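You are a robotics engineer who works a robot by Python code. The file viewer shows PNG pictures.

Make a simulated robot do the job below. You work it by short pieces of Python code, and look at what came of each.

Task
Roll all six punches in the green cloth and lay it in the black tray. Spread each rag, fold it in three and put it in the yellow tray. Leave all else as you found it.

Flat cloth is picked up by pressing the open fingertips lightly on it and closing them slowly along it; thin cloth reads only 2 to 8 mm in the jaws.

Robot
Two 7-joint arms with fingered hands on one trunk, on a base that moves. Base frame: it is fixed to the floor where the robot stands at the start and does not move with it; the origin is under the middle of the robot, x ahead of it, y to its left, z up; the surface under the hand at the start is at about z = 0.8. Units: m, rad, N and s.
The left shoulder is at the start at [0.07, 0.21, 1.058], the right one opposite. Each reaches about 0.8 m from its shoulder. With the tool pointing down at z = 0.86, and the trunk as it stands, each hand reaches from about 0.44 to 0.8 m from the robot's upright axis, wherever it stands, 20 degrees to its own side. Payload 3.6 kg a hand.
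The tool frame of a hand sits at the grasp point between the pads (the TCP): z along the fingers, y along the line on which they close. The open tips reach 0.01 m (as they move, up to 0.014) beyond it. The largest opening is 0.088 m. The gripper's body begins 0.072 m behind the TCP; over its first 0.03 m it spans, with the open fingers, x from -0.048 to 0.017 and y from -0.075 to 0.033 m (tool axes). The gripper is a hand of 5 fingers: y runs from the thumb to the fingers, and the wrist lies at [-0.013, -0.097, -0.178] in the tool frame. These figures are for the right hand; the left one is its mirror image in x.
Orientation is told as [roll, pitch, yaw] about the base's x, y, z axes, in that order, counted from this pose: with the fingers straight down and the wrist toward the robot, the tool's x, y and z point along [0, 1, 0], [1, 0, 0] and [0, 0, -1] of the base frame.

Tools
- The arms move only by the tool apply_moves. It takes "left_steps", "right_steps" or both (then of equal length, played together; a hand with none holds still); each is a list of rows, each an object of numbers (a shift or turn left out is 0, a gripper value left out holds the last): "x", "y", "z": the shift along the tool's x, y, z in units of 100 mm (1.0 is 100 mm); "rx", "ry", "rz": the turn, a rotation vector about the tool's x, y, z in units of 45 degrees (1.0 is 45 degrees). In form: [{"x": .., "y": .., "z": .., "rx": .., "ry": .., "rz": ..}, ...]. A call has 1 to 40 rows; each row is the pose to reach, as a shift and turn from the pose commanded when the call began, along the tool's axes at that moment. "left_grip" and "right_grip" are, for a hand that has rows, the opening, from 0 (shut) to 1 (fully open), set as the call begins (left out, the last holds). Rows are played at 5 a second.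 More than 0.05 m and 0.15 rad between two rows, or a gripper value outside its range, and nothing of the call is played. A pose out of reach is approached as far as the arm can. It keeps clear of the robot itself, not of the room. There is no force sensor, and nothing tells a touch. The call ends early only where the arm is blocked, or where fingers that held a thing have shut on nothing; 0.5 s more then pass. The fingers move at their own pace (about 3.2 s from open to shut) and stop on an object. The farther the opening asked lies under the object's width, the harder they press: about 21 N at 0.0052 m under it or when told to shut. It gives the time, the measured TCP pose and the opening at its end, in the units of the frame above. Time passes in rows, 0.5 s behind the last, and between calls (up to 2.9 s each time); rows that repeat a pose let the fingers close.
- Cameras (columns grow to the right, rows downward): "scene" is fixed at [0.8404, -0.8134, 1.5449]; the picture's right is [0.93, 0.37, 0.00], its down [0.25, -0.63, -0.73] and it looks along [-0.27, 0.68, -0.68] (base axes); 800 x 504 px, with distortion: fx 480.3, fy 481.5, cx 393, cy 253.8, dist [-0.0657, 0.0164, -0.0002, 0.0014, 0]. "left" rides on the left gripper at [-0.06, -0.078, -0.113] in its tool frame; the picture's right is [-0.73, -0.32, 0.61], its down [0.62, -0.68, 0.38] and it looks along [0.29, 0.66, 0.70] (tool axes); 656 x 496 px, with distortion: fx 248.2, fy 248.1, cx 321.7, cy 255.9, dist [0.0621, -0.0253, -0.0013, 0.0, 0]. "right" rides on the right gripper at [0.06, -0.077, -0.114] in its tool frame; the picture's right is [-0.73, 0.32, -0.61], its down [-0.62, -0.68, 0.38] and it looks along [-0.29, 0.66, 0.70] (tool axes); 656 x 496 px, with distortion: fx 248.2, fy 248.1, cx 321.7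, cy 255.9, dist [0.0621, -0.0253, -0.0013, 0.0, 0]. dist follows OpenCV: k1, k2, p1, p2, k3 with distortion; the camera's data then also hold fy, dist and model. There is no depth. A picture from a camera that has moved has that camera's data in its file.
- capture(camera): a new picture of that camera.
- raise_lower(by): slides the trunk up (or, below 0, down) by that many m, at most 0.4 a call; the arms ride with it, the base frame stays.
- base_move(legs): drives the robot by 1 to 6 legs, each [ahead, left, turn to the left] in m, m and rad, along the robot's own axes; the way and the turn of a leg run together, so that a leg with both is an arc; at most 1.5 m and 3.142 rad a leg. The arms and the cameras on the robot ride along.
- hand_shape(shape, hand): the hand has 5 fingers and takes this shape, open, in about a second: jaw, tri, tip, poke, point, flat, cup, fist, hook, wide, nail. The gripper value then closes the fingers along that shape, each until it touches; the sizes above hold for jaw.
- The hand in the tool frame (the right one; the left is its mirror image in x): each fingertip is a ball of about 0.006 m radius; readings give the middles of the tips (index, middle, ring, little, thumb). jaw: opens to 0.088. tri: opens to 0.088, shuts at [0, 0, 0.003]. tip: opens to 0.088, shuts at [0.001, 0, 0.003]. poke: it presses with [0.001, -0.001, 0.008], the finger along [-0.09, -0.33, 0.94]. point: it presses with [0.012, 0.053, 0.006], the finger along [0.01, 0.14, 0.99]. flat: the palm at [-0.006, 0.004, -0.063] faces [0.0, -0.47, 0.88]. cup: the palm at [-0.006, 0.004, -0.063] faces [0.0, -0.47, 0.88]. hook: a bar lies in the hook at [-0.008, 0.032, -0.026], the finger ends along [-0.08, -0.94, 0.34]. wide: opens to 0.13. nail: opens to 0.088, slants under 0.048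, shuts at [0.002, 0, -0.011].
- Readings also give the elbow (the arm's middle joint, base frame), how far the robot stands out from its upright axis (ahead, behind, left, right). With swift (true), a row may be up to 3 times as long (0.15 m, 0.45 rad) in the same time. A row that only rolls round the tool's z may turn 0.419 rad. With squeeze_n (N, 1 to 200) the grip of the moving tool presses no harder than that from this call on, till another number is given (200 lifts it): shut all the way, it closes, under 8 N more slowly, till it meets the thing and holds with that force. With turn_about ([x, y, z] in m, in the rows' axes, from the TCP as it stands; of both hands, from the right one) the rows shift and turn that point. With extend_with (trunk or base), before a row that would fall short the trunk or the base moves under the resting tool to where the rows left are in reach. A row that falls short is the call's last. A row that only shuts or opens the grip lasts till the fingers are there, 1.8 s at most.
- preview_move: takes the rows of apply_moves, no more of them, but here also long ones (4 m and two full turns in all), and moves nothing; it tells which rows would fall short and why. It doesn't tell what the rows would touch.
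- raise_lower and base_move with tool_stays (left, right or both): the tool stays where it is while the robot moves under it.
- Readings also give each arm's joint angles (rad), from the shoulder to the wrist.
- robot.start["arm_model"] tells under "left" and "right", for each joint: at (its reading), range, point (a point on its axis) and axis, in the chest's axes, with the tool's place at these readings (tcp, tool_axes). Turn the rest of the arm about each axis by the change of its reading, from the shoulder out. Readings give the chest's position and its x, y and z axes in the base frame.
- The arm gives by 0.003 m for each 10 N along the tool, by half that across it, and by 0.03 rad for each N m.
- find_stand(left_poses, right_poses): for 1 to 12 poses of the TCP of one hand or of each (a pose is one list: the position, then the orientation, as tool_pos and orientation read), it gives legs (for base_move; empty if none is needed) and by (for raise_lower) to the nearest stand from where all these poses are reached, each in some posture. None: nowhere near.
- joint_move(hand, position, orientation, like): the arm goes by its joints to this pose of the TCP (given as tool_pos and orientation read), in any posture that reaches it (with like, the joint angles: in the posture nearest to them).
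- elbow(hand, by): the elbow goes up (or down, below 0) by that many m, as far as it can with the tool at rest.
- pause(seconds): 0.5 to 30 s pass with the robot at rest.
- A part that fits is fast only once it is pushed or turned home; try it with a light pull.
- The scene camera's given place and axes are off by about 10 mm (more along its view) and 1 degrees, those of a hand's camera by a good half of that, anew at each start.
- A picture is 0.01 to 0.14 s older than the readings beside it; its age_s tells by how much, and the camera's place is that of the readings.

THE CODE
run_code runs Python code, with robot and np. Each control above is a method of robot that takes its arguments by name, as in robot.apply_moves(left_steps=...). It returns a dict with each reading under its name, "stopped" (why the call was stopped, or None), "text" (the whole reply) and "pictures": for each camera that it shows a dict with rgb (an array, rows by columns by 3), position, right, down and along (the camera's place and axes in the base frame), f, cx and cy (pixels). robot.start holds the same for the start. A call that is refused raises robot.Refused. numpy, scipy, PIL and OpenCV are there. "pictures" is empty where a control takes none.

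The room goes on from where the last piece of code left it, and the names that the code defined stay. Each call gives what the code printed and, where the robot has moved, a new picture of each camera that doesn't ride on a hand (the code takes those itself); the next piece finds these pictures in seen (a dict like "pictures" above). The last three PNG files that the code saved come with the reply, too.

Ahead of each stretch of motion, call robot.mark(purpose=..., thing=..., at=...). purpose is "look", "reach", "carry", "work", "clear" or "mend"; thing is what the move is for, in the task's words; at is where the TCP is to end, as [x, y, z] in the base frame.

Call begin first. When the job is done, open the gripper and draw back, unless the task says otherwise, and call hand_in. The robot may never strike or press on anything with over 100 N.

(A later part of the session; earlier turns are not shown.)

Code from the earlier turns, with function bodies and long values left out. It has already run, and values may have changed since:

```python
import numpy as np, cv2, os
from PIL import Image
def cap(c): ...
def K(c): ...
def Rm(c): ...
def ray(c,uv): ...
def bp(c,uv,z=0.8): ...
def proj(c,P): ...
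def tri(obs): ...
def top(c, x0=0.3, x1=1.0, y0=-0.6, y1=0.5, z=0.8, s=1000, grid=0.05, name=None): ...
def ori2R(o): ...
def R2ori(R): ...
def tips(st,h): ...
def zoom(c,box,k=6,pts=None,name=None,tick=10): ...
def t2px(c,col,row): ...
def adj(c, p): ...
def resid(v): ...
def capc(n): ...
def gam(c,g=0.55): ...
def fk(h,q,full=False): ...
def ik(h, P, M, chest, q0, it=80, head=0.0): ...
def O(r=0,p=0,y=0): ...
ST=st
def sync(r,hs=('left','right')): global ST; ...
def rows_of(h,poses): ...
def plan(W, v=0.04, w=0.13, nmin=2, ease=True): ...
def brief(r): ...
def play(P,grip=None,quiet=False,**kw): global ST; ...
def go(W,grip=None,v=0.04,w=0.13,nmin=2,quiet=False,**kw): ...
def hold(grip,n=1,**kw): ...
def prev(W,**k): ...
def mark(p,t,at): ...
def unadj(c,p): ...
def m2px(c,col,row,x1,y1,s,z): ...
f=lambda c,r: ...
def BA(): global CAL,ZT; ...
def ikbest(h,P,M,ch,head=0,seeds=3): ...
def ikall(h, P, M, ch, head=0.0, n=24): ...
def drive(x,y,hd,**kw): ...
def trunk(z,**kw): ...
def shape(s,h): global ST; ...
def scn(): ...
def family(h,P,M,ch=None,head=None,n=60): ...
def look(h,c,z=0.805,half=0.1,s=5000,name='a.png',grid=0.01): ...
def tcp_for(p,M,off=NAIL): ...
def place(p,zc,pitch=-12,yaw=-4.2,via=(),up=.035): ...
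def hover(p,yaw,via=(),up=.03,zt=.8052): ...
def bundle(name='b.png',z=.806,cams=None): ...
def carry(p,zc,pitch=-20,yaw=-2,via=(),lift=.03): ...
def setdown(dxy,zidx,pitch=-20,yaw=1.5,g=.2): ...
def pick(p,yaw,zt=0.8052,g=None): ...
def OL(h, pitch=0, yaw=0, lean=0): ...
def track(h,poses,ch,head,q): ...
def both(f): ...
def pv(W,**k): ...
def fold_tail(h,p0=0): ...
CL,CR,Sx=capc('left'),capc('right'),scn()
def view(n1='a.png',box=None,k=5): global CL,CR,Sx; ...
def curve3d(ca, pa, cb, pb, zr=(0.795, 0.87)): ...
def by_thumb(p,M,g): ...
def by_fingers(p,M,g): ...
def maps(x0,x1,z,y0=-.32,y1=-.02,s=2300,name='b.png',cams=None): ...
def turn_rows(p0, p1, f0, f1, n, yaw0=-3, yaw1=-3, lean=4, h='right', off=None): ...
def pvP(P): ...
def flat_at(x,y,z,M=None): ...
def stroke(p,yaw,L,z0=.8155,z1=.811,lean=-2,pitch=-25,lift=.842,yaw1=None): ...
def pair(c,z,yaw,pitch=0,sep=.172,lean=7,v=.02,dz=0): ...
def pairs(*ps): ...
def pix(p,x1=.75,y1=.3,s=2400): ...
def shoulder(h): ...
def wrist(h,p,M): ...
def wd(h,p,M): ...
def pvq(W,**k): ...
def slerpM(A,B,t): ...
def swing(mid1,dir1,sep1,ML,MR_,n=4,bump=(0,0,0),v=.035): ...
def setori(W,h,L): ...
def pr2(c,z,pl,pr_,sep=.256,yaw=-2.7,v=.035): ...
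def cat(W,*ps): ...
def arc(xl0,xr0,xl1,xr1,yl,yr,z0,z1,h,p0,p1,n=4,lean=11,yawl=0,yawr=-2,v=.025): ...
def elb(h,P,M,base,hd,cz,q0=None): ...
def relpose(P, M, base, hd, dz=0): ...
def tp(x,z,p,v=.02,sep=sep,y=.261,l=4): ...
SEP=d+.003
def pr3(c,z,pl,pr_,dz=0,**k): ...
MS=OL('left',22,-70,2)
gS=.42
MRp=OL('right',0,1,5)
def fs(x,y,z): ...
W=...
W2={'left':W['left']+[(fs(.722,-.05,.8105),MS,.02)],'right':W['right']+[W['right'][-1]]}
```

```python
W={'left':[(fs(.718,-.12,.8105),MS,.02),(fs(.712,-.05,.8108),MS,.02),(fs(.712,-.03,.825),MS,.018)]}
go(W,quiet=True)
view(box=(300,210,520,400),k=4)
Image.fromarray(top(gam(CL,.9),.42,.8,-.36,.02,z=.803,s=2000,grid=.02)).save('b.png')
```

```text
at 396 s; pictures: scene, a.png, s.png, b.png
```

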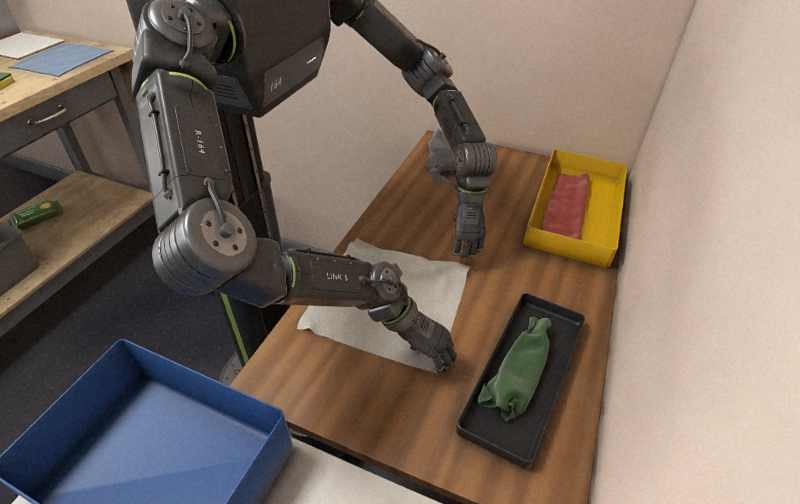

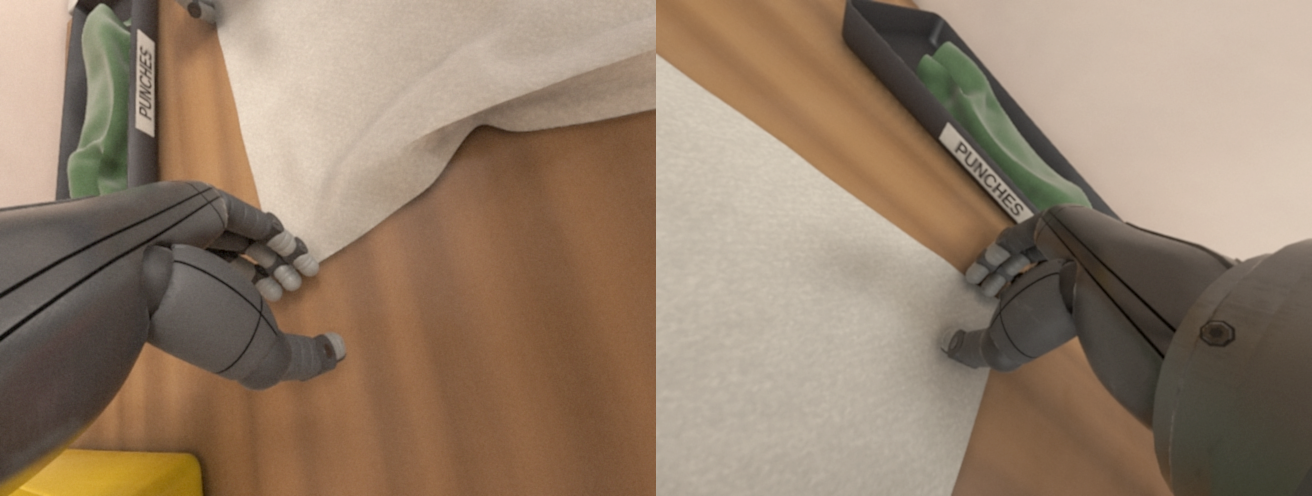

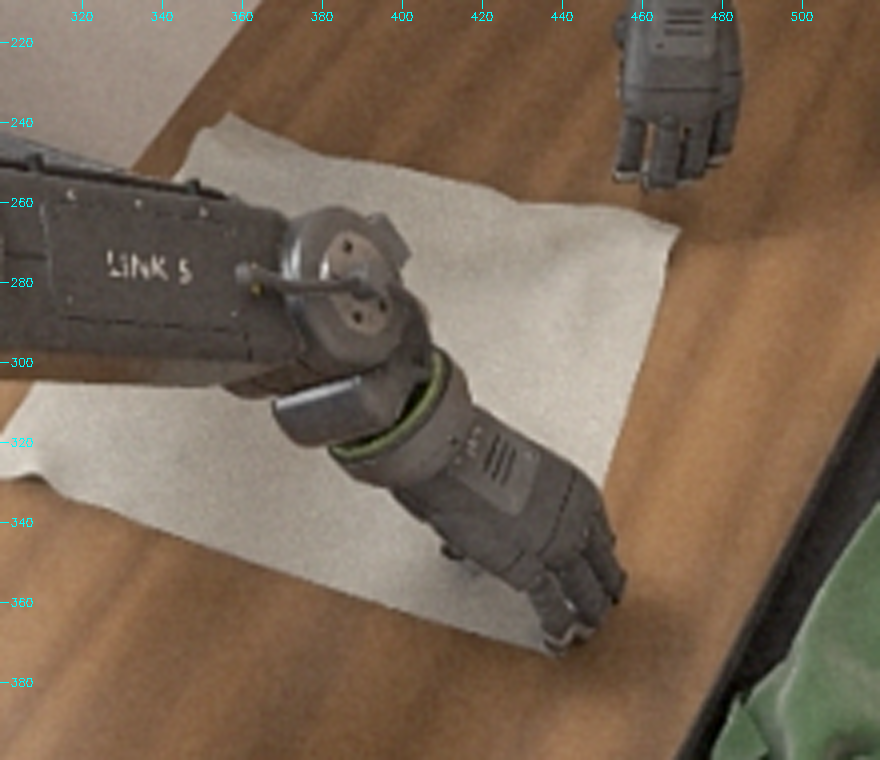

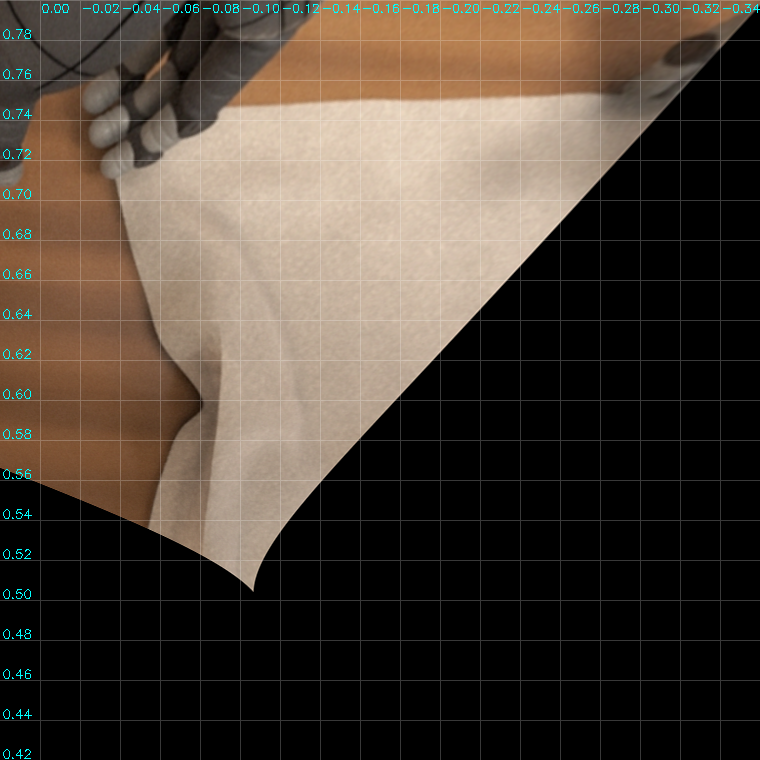

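```python
mark('reach','white rag',[.722,-.19,.808])
W={'left':[([.712,-.04,.85],OL('left',12,-35,4),.03),([.718,-.068,.845],OL('left',0,2,4),.025)],
   'right':[([.729,-.303,.83],MRp,.02),([.725,-.302,.835],MRp,.02)]}
go(W,grip={'left':.38})
view(box=(280,210,520,400),k=4)
maps(.62,.8,.803,y0=-.36,y1=-.02,s=1900)
Image.fromarray(top(gam(Sx,.9),.42,.8,-.38,.02,z=.803,s=2000,grid=.02)).save('a.png')
```

```text
t=399.6 stopped=None
 l [ 0.7183 -0.0684  0.8446] ori[-3.9 -0.2  2.1] w=0.0339 el[0.45 0.19 1.04] q[ 0.3   0.32 -0.98  1.7  -0.12 -1.24  1.15]
 r [ 0.7244 -0.3025  0.8355] ori[5.  0.  1.2] w=0.0342 el[ 0.49 -0.52  1.19] q[ 0.95  0.87 -1.8   1.73  0.17 -0.72  1.6 ] 
 chest [0.267, -0.0843, 1.3199] base [0.2652, -0.0839, -0.045]
at 400 s; pictures: scene, s.png, b.png, a.png
```

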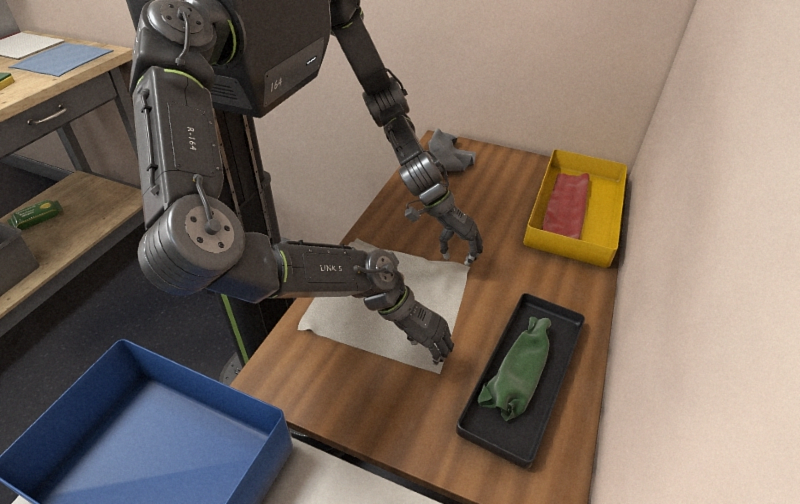

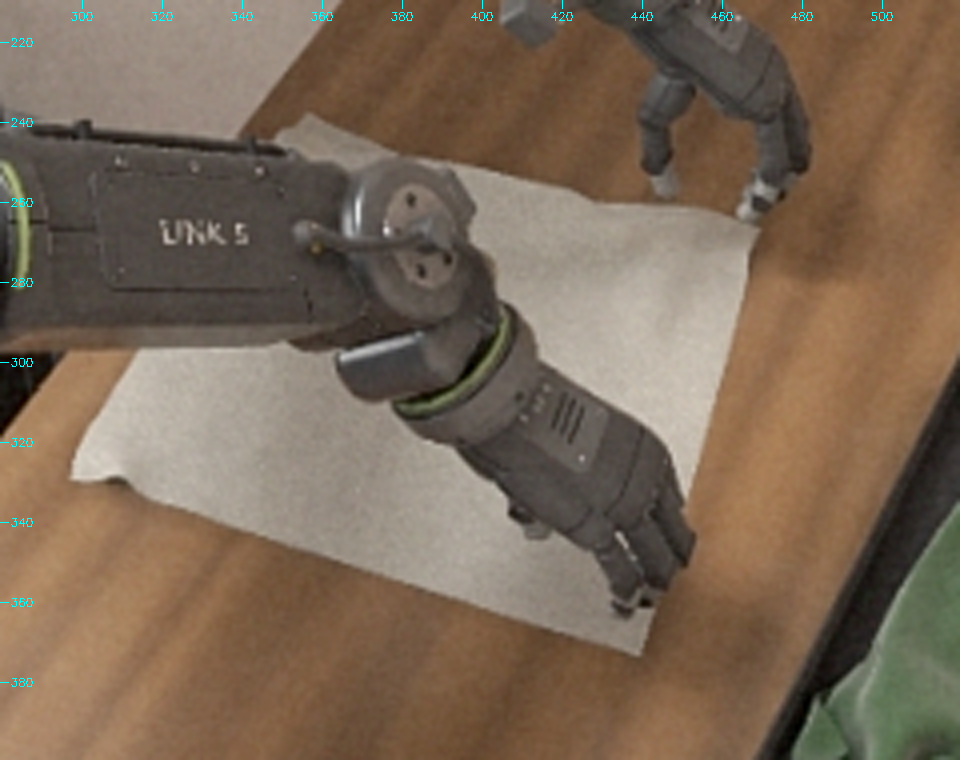

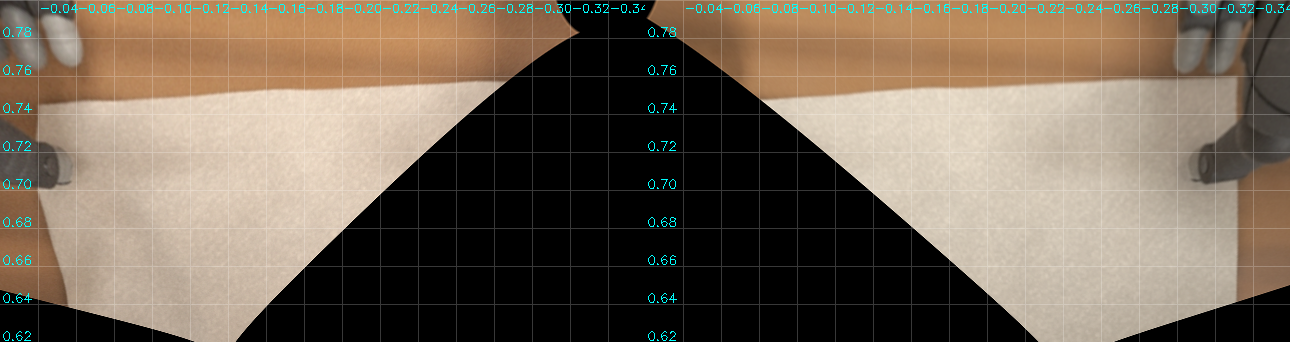

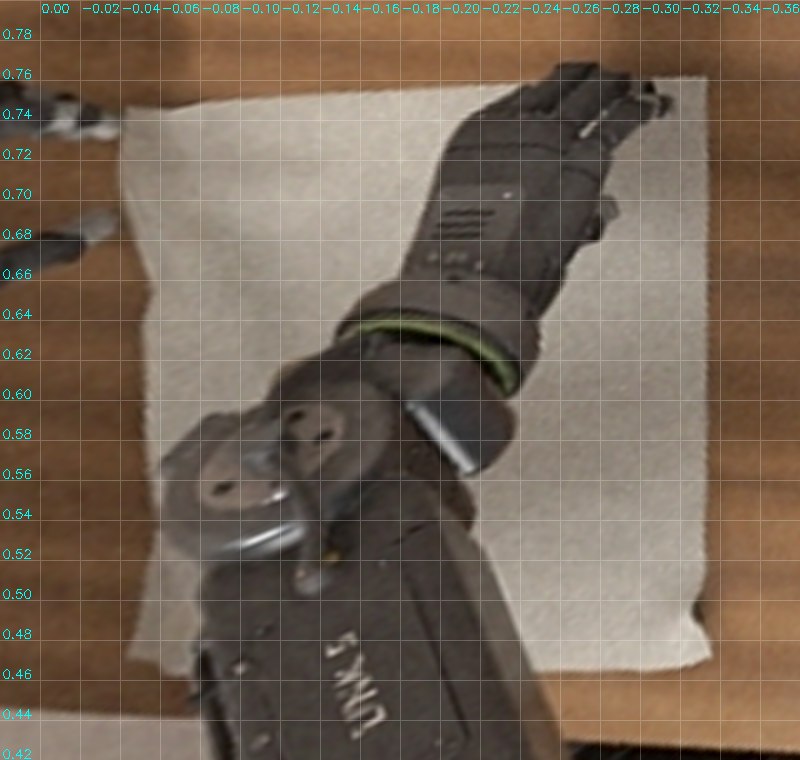

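```python
ML,MR=OL('left',0,2,4),OL('right',0,1,4)
go({'left':[([.720,-.066,.82],ML,.02),([.720,-.066,.8075],ML,.008)],'right':[([.732,-.305,.82],MR,.02),([.733,-.305,.8075],MR,.008)]},quiet=True)
hold({'left':0,'right':0},2,squeeze_n=7,quiet=True)
mark('work','white rag',[.60,-.185,.82])
go({'left':[([.718,-.068,.825],ML,.012),([.703,-.071,.85],OL('left',-10,2,6),.02)],'right':[([.73,-.303,.825],MR,.012),([.715,-.3,.85],OL('right',-10,1,6),.02)]})
view(box=(280,210,520,400),k=4)
Image.fromarray(top(gam(Sx,.9),.42,.8,-.38,.02,z=.803,s=2000,grid=.02)).save('b.png')
```

```text
t=404.7 stopped=None
 l [ 0.7039 -0.0711  0.8501] ori[ -5.6 -10.1   1.7] w=0.0000 el[0.42 0.21 1.03] q[ 0.21  0.36 -1.02  1.77 -0.37 -1.15  1.29]
 r [ 0.7144 -0.3     0.8502] ori[  6.1 -10.    1. ] w=0.0000 el[ 0.46 -0.53  1.18] q[ 0.81  0.94 -1.71  1.83 -0.19 -0.78  1.8 ] 
 chest [0.2669, -0.0843, 1.3199] base [0.2652, -0.0839, -0.045]
at 405 s; pictures: scene, a.png, s.png, b.png
```

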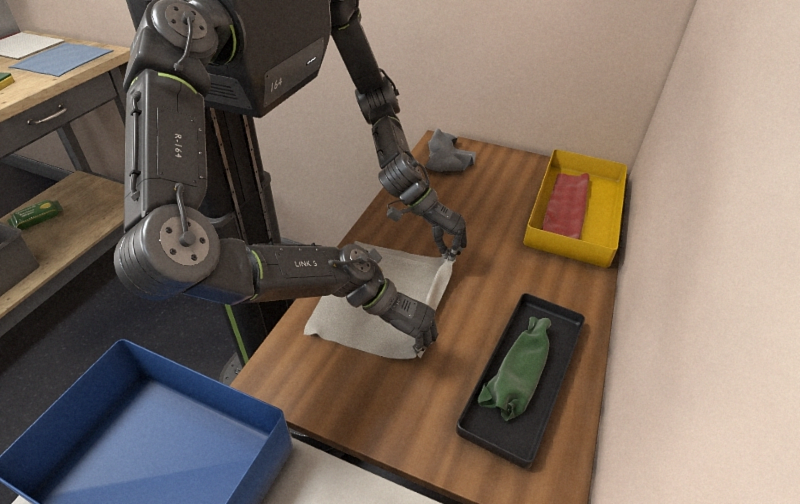

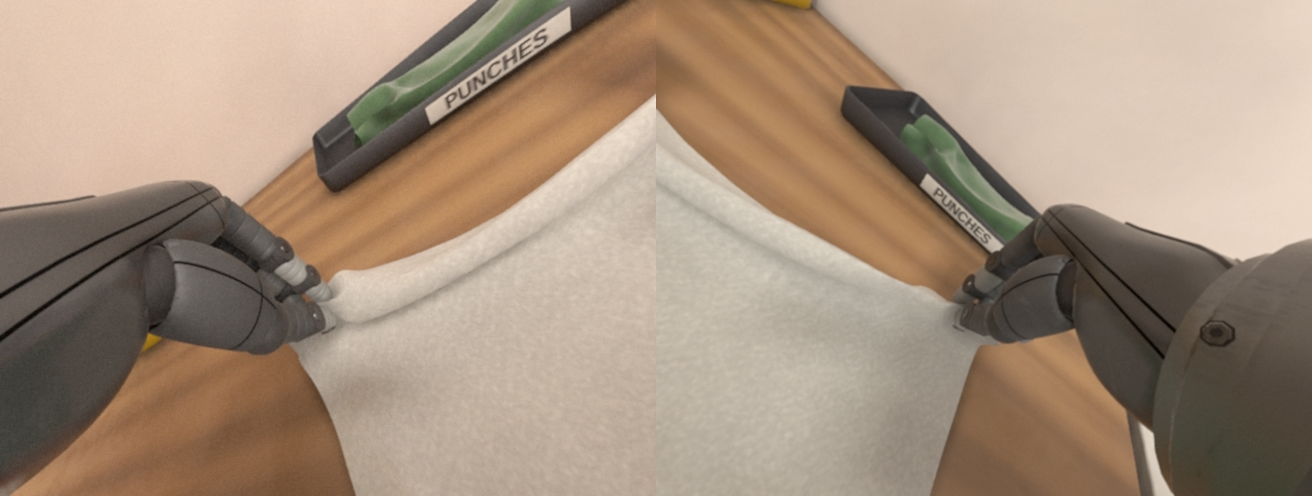

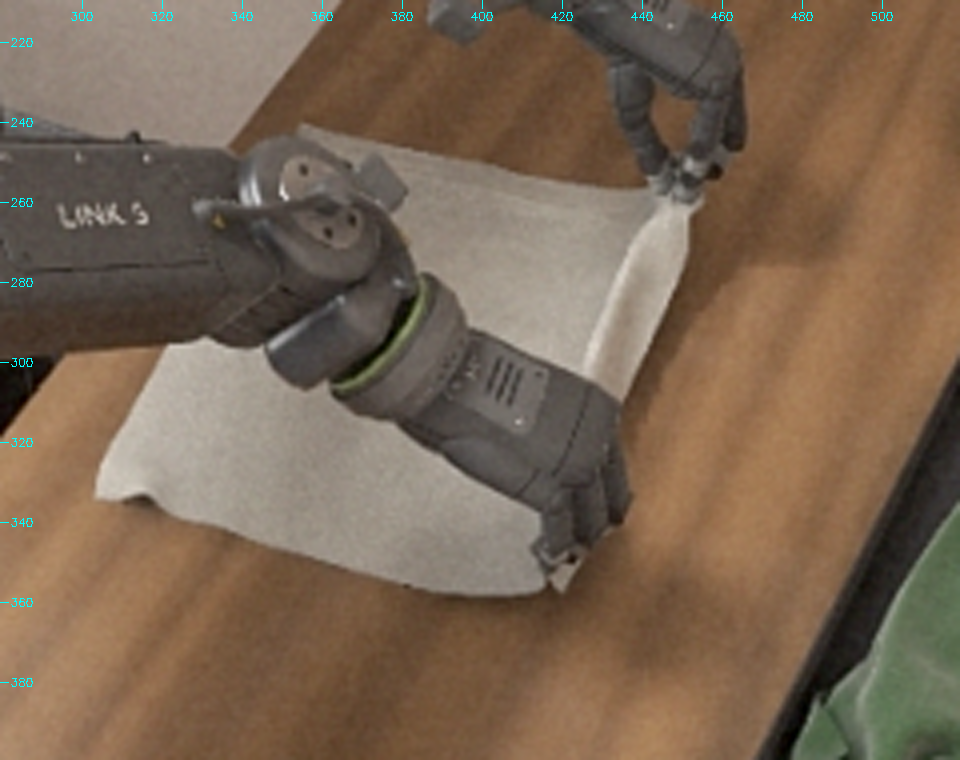

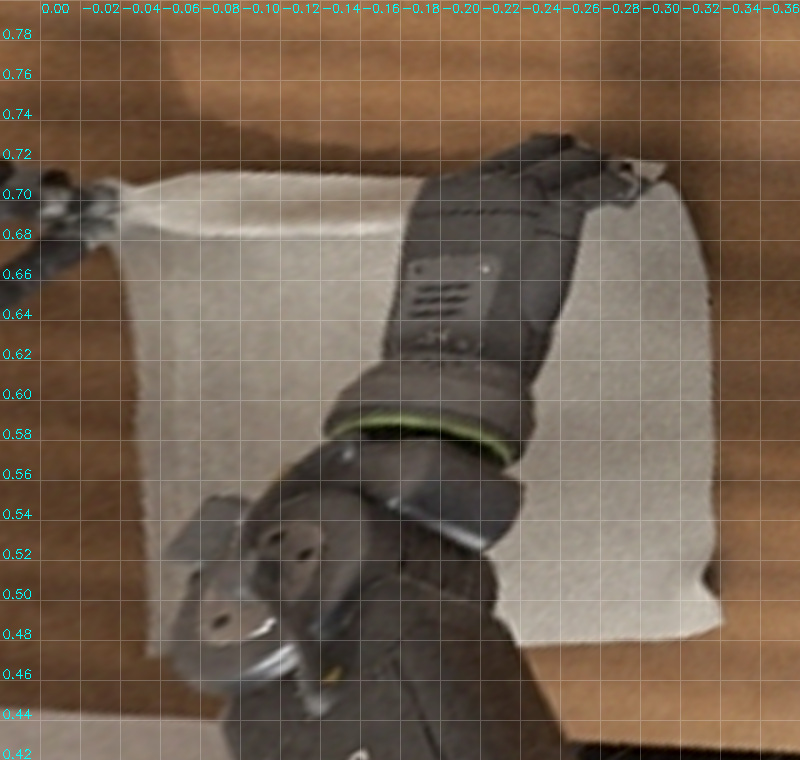

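```python
W={'left':[([.668,-.073,.864],OL('left',-20,2,8),.025),([.627,-.075,.85],OL('left',-28,3,8),.025),([.603,-.076,.822],OL('left',-34,3,8),.02)],
   'right':[([.679,-.302,.864],OL('right',-20,2,8),.025),([.638,-.304,.85],OL('right',-28,3,8),.025),([.614,-.305,.822],OL('right',-34,3,8),.02)]}
if pv(W):
    go(W,quiet=True)
    g=.42
    W={'left':[([.604,-.076,.828],OL('left',-22,3,7),.008),([.604,-.076,.832],OL('left',-5,3,5),.008)],
       'right':[([.615,-.305,.828],OL('right',-22,3,7),.008),([.615,-.305,.832],OL('right',-5,3,5),.008)]}
    go(W,grip={'left':g,'right':g},w=.09)
    view(box=(280,210,520,400),k=4)
    maps(.5,.72,.808,y0=-.36,y1=-.02,s=1900)
```

```text
7 ['every row is in reach']
t=409.2 stopped=None
 l [ 0.604  -0.0766  0.8323] ori[-5.1 -5.1  2.7] w=0.0362 el[0.36 0.21 1.02] q[-0.02  0.36 -1.04  1.9  -0.5  -1.24  1.31]
 r [ 0.6136 -0.3053  0.8325] ori[ 5.1 -4.8  3.1] w=0.0371 el[ 0.41 -0.55  1.18] q[ 0.63  1.06 -1.71  2.01 -0.3  -0.85  1.79] 
 chest [0.2656, -0.0844, 1.3205] base [0.2652, -0.0839, -0.045]
at 409 s; pictures: scene, a.png, s.png, b.png
```

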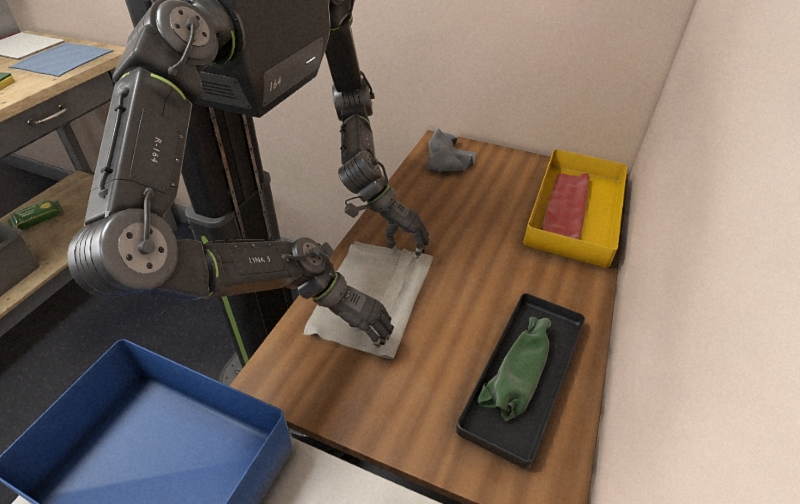

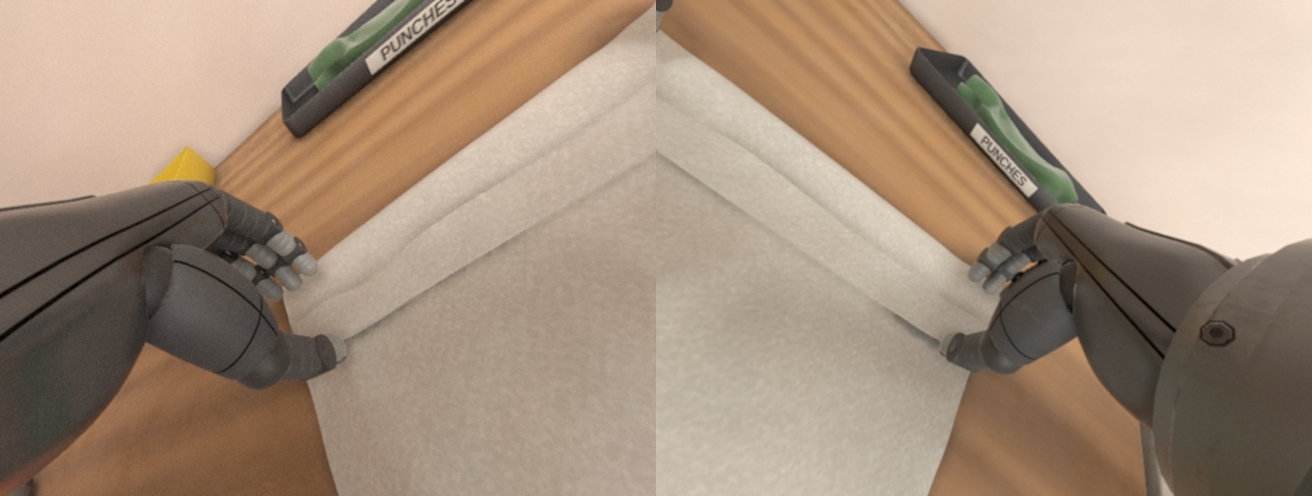

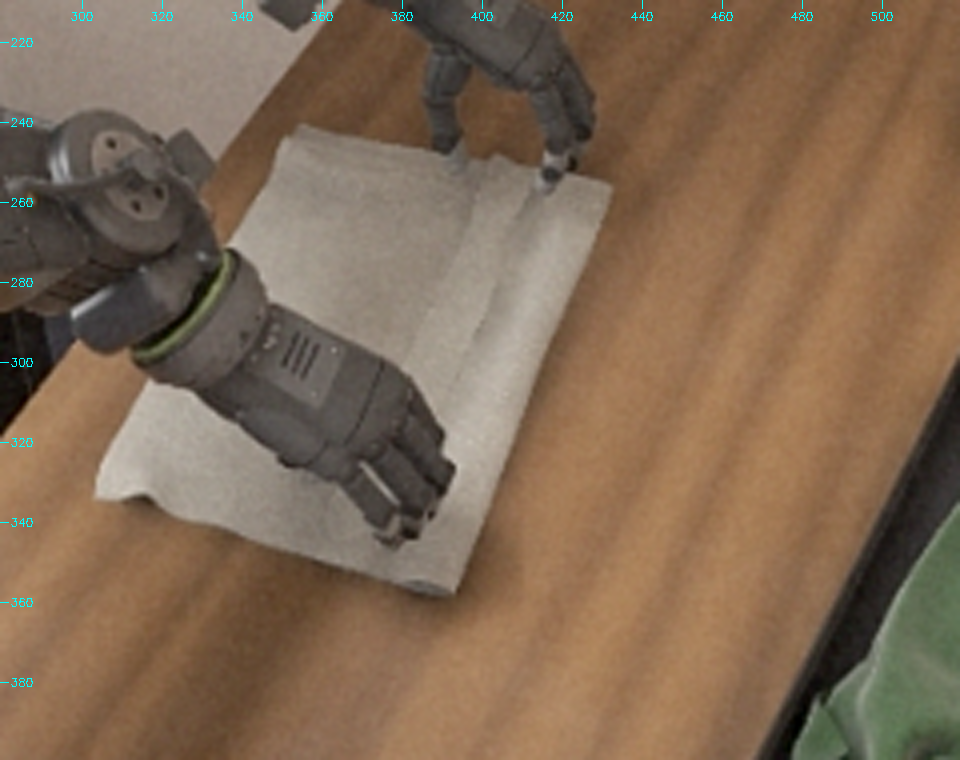

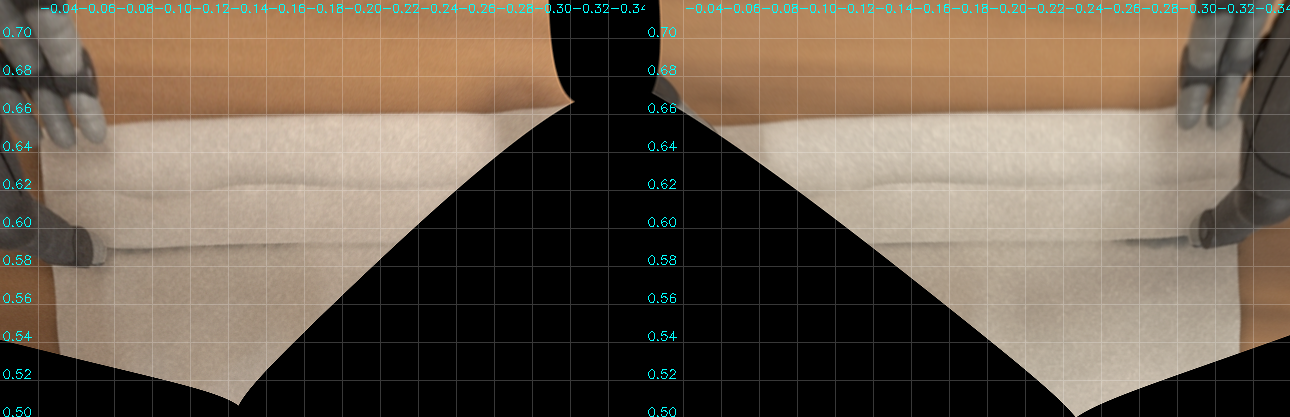

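```python
g=.42
MLb,MRb=OL('left',12,2,5),OL('right',12,2,5)
def br(xl,xr,z,v,yl=-.104,yr=-.279): return {'left':(by_fingers([xl,yl,z],MLb,g),MLb,v),'right':(by_fingers([xr,yr,z],MRb,g),MRb,v)}
W=cat({},br(.630,.634,.826,.016),br(.627,.631,.8135,.007),br(.605,.609,.8125,.011),br(.585,.589,.815,.011),br(.56,.564,.817,.012),br(.545,.549,.828,.014))
if pv(W):
    go(W)
    view(box=(280,210,520,400),k=4)
    maps(.46,.72,.808,y0=-.36,y1=-.02,s=1900)
```

```text
14 ['every row is in reach']
t=412.7 stopped=None
 l [ 0.5222 -0.1053  0.835 ] ori[-4.7 11.8  1.9] w=0.0365 el[0.3  0.16 1.02] q[-0.21  0.2  -0.92  1.99 -0.39 -1.41  1.05]
 r [ 0.5248 -0.2812  0.8364] ori[ 5.  11.8  1.9] w=0.0374 el[ 0.41 -0.56  1.18] q[ 0.66  1.06 -1.81  2.2   0.   -1.02  1.66] 
 chest [0.2653, -0.0847, 1.3205] base [0.2652, -0.0839, -0.045]
at 413 s; pictures: scene, a.png, s.png, b.png
```

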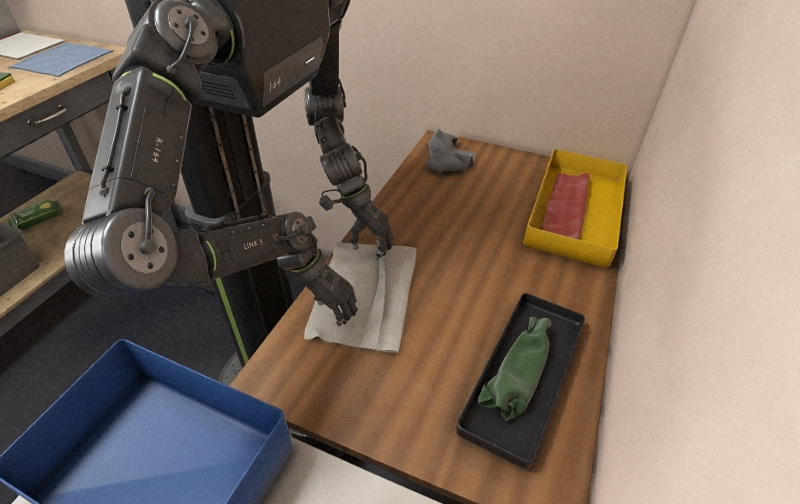

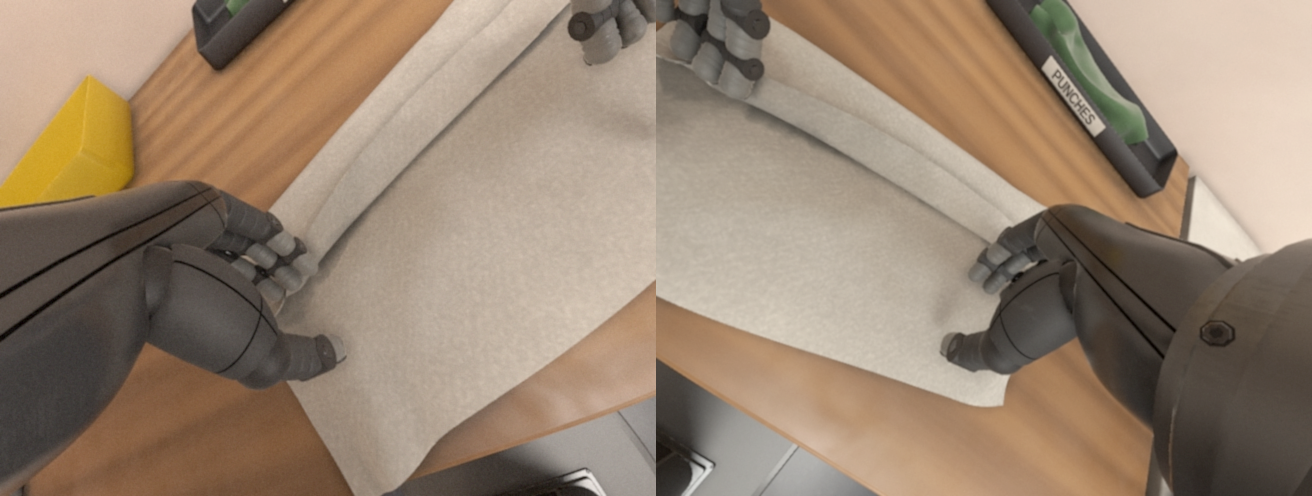

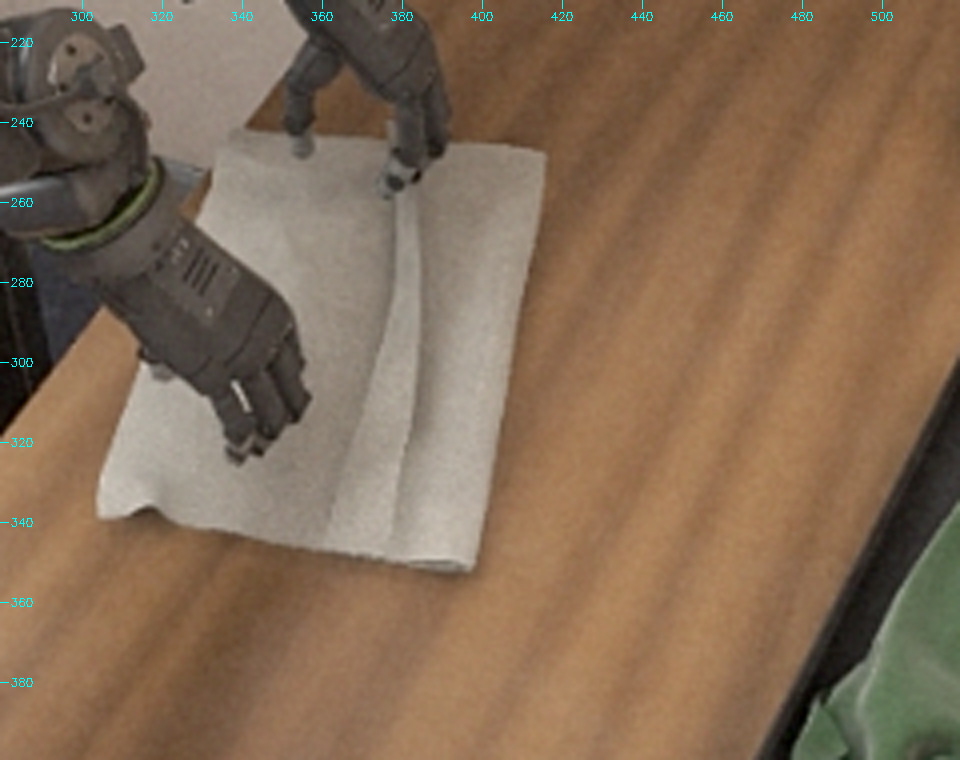

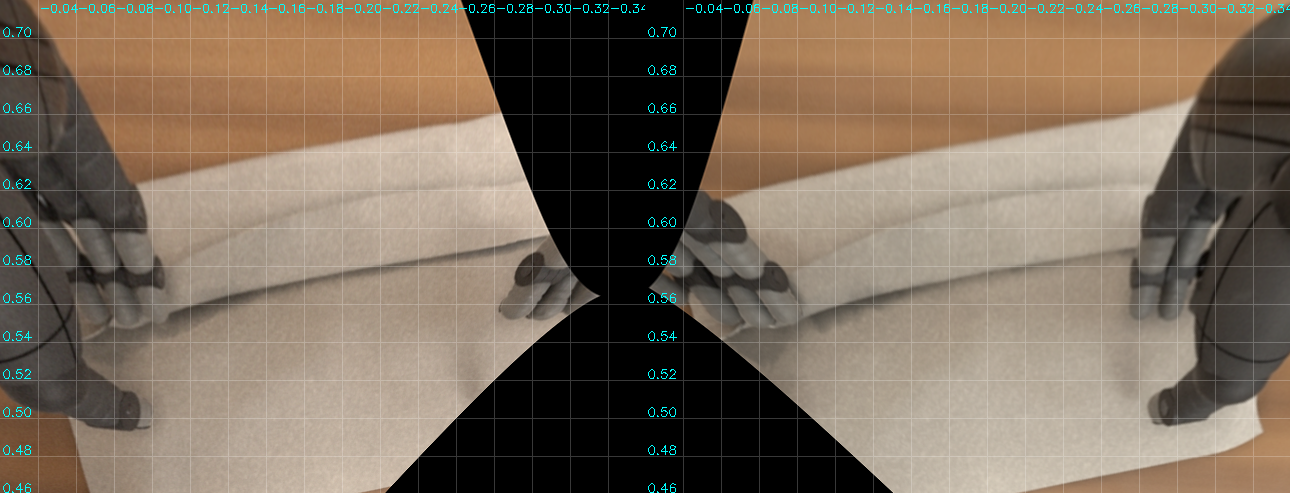

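```python
mark('mend','white rag',[.63,-.185,.811])
ML,MR=OL('left',10,11,4),OL('right',10,11,4)
W={'left':[([.54,-.10,.856],OL('left',12,5,5),.02),([.606,-.078,.845],ML,.03)],
   'right':[([.56,-.285,.856],OL('right',12,5,5),.03),([.653,-.295,.845],MR,.03)]}
if pv(W):
    go(W,grip={'left':.33,'right':.33})
    view(box=(280,210,520,400),k=4)
    maps(.5,.72,.806,y0=-.36,y1=-.02,s=1900)
```

```text
6 ['every row is in reach']
t=415.1 stopped=None
 l [ 0.6056 -0.0784  0.8447] ori[-3.9  9.8 11. ] w=0.0299 el[0.3  0.11 1.01] q[-0.2   0.01 -0.62  1.92 -0.42 -1.38  0.87]
 r [ 0.6524 -0.2953  0.8455] ori[ 4.3 10.  10.9] w=0.0310 el[ 0.47 -0.54  1.2 ] q[ 0.95  0.97 -1.81  1.92  0.4  -0.76  1.3 ] 
 chest [0.266, -0.0848, 1.3202] base [0.2652, -0.0839, -0.045]
at 415 s; pictures: scene, a.png, s.png, b.png
```

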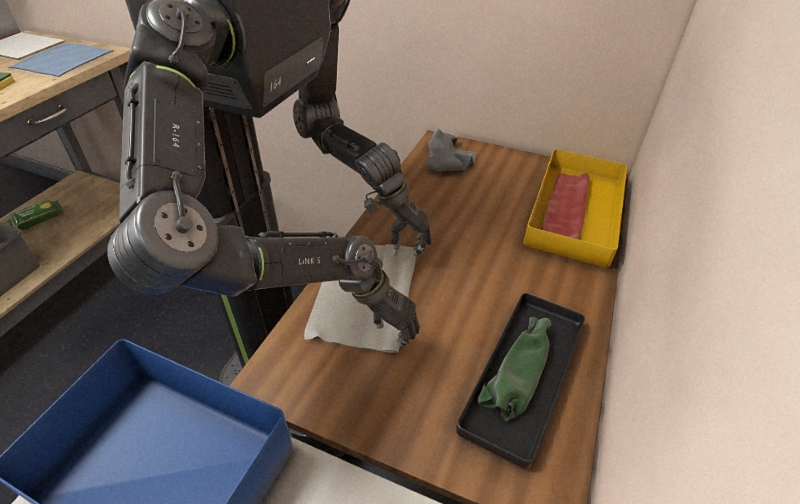

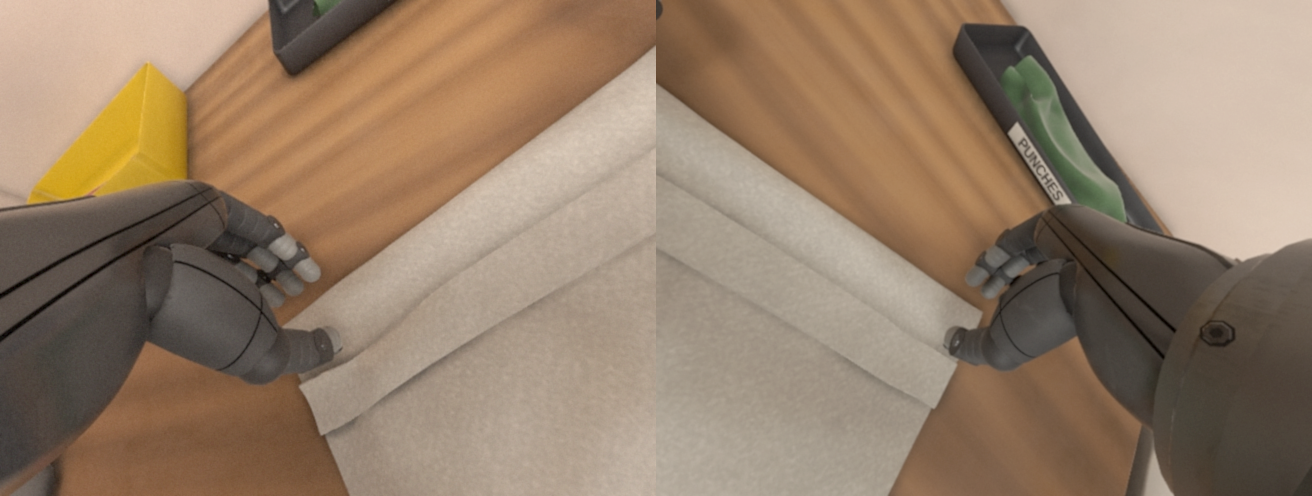

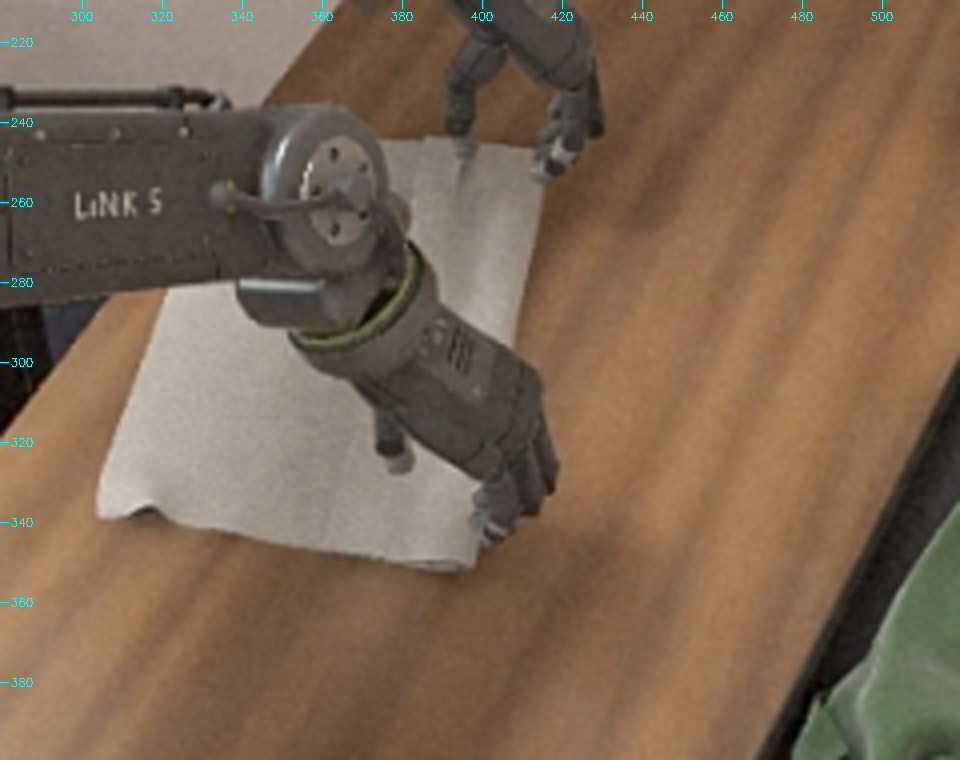

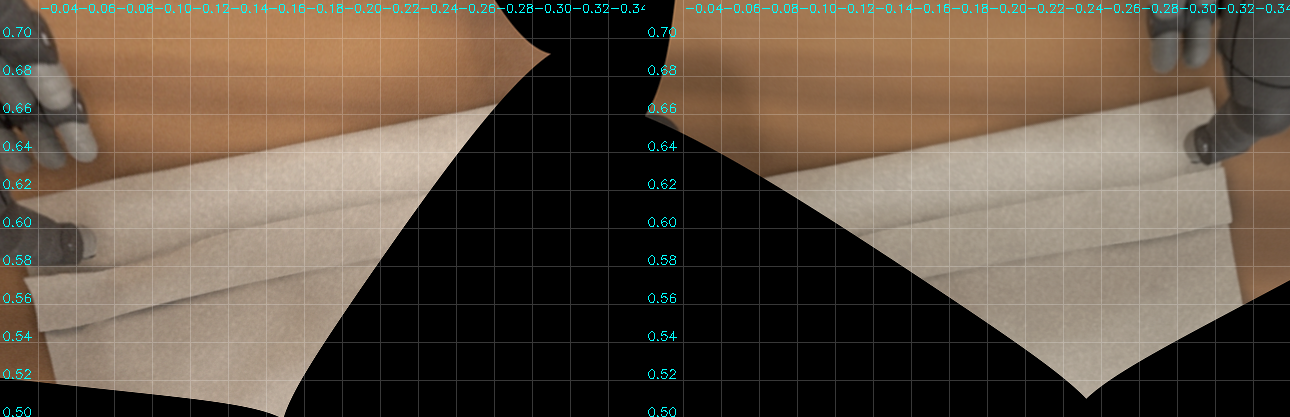

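```python
ML,MR=OL('left',1,11.5,4),OL('right',1,11.5,4)
pl,pr_=np.array([.6075,-.0605,.8078]),np.array([.6545,-.2885,.8078])
go({'left':[(pl+[0,0,.014],ML,.02),(pl,ML,.007)],'right':[(pr_+[0,0,.014],MR,.02),(pr_,MR,.007)]},grip={'left':.31,'right':.31},quiet=True)
hold({'left':0,'right':0},2,squeeze_n=8,quiet=True)
SEP=np.linalg.norm(pl-pr_);print(SEP)
mark('work','white rag',[.56,-.175,.825])
W=cat({},pr2((.634,-.174),.826,(0,11,4),(0,11,4),sep=SEP,yaw=11,v=.012),pr2((.655,-.17),.87,(-3,5,6),(-3,5,6),sep=SEP,yaw=5,v=.02),pr2((.66,-.168),.915,(-6,0,7),(-6,0,7),sep=SEP,yaw=0,v=.02))
go(W)
view(box=(280,210,520,400),k=4)
```

```text
0.2327939002637311
t=421.0 stopped=None
 l [ 0.6594 -0.0526  0.9149] ori[-6.7 -6.   0.1] w=0.0000 el[0.33 0.17 1.02] q[-0.14  0.2  -0.62  2.12 -0.33 -1.25  0.75]
 r [ 0.6593 -0.2847  0.9153] ori[ 7.2 -5.8 -0.1] w=0.0000 el[ 0.43 -0.56  1.2 ] q[ 0.78  1.09 -1.61  2.19 -0.01 -0.97  1.64] 
 chest [0.266, -0.0846, 1.3201] base [0.2652, -0.0839, -0.045]
at 421 s; pictures: scene, a.png, s.png
```

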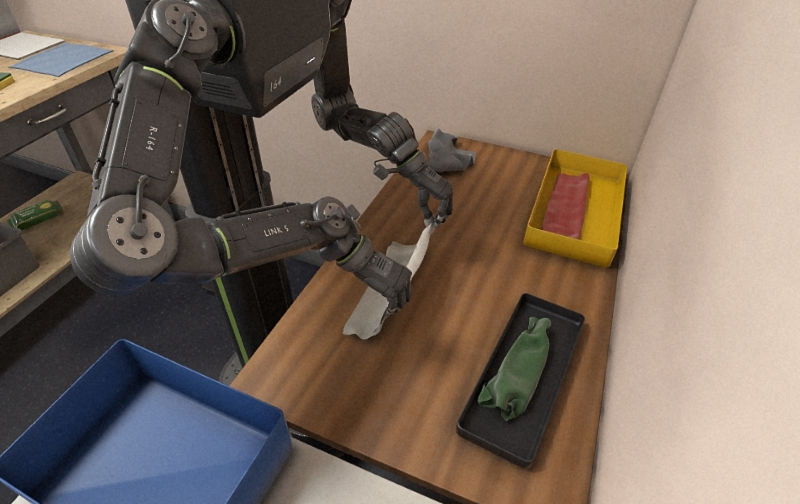

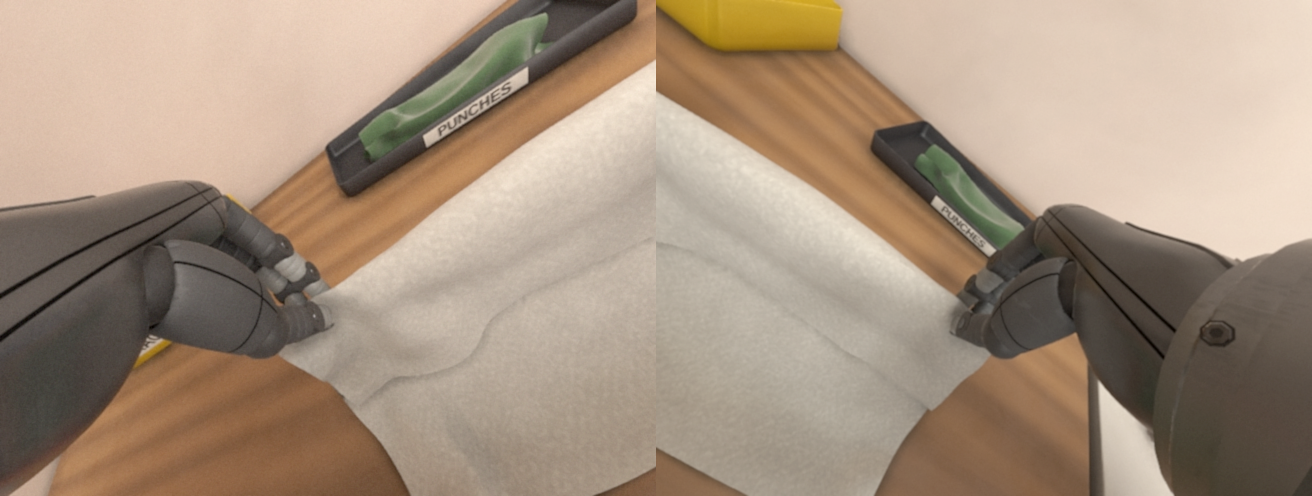

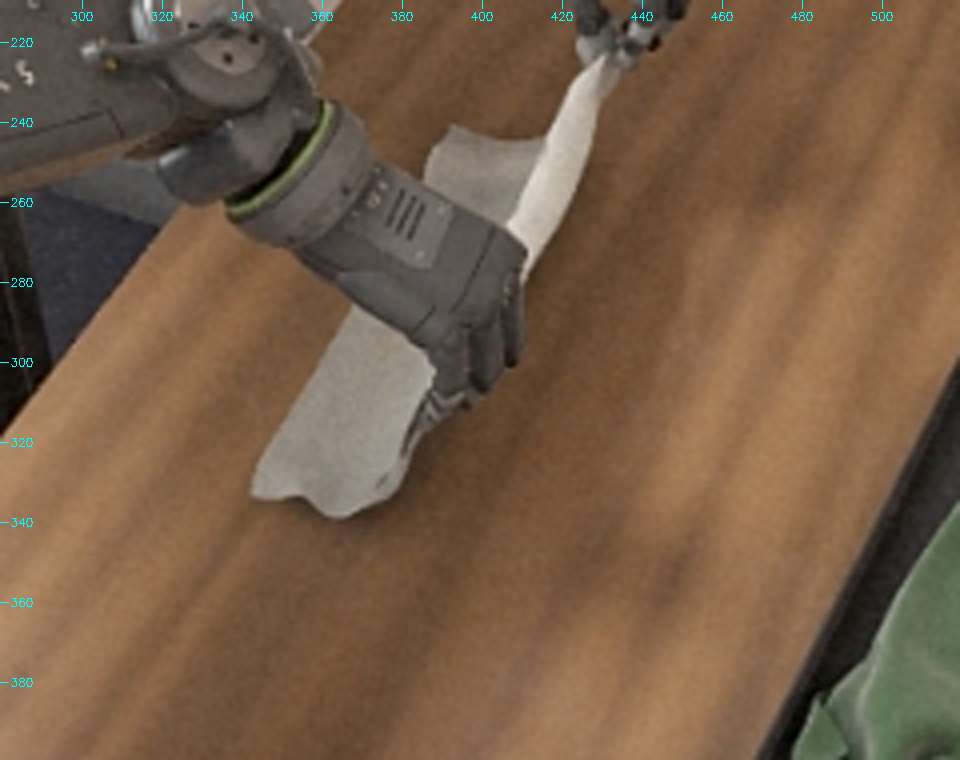

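```python
print(bp(Sx,(392.5,241),.803),bp(Sx,(342,333.5),.803),bp(Sx,(366,290),.803))
maps(.5,.72,.803,y0=-.36,y1=-.02,s=1900)
for c,uv in ((CL,(358,402)),(CR,(273,410))):
    for z in (.82,.83,.84,.85): print(np.round(bp(c,uv,z),3),end=' ')
    print()
zoom(gam(Sx,.9),(335,290,410,345),10,name='s.png',tick=10)
```

```text
[ 0.5554 -0.0243  0.803 ] [ 0.5583 -0.3135  0.803 ] [ 0.5576 -0.1908  0.803 ]
[ 0.637 -0.019  0.82 ] [ 0.634 -0.023  0.83 ] [ 0.631 -0.027  0.84 ] [ 0.628 -0.031  0.85 ] 
[ 0.627 -0.318  0.82 ] [ 0.624 -0.315  0.83 ] [ 0.621 -0.311  0.84 ] [ 0.618 -0.307  0.85 ]
at 421 s; pictures: b.png, s.png
```

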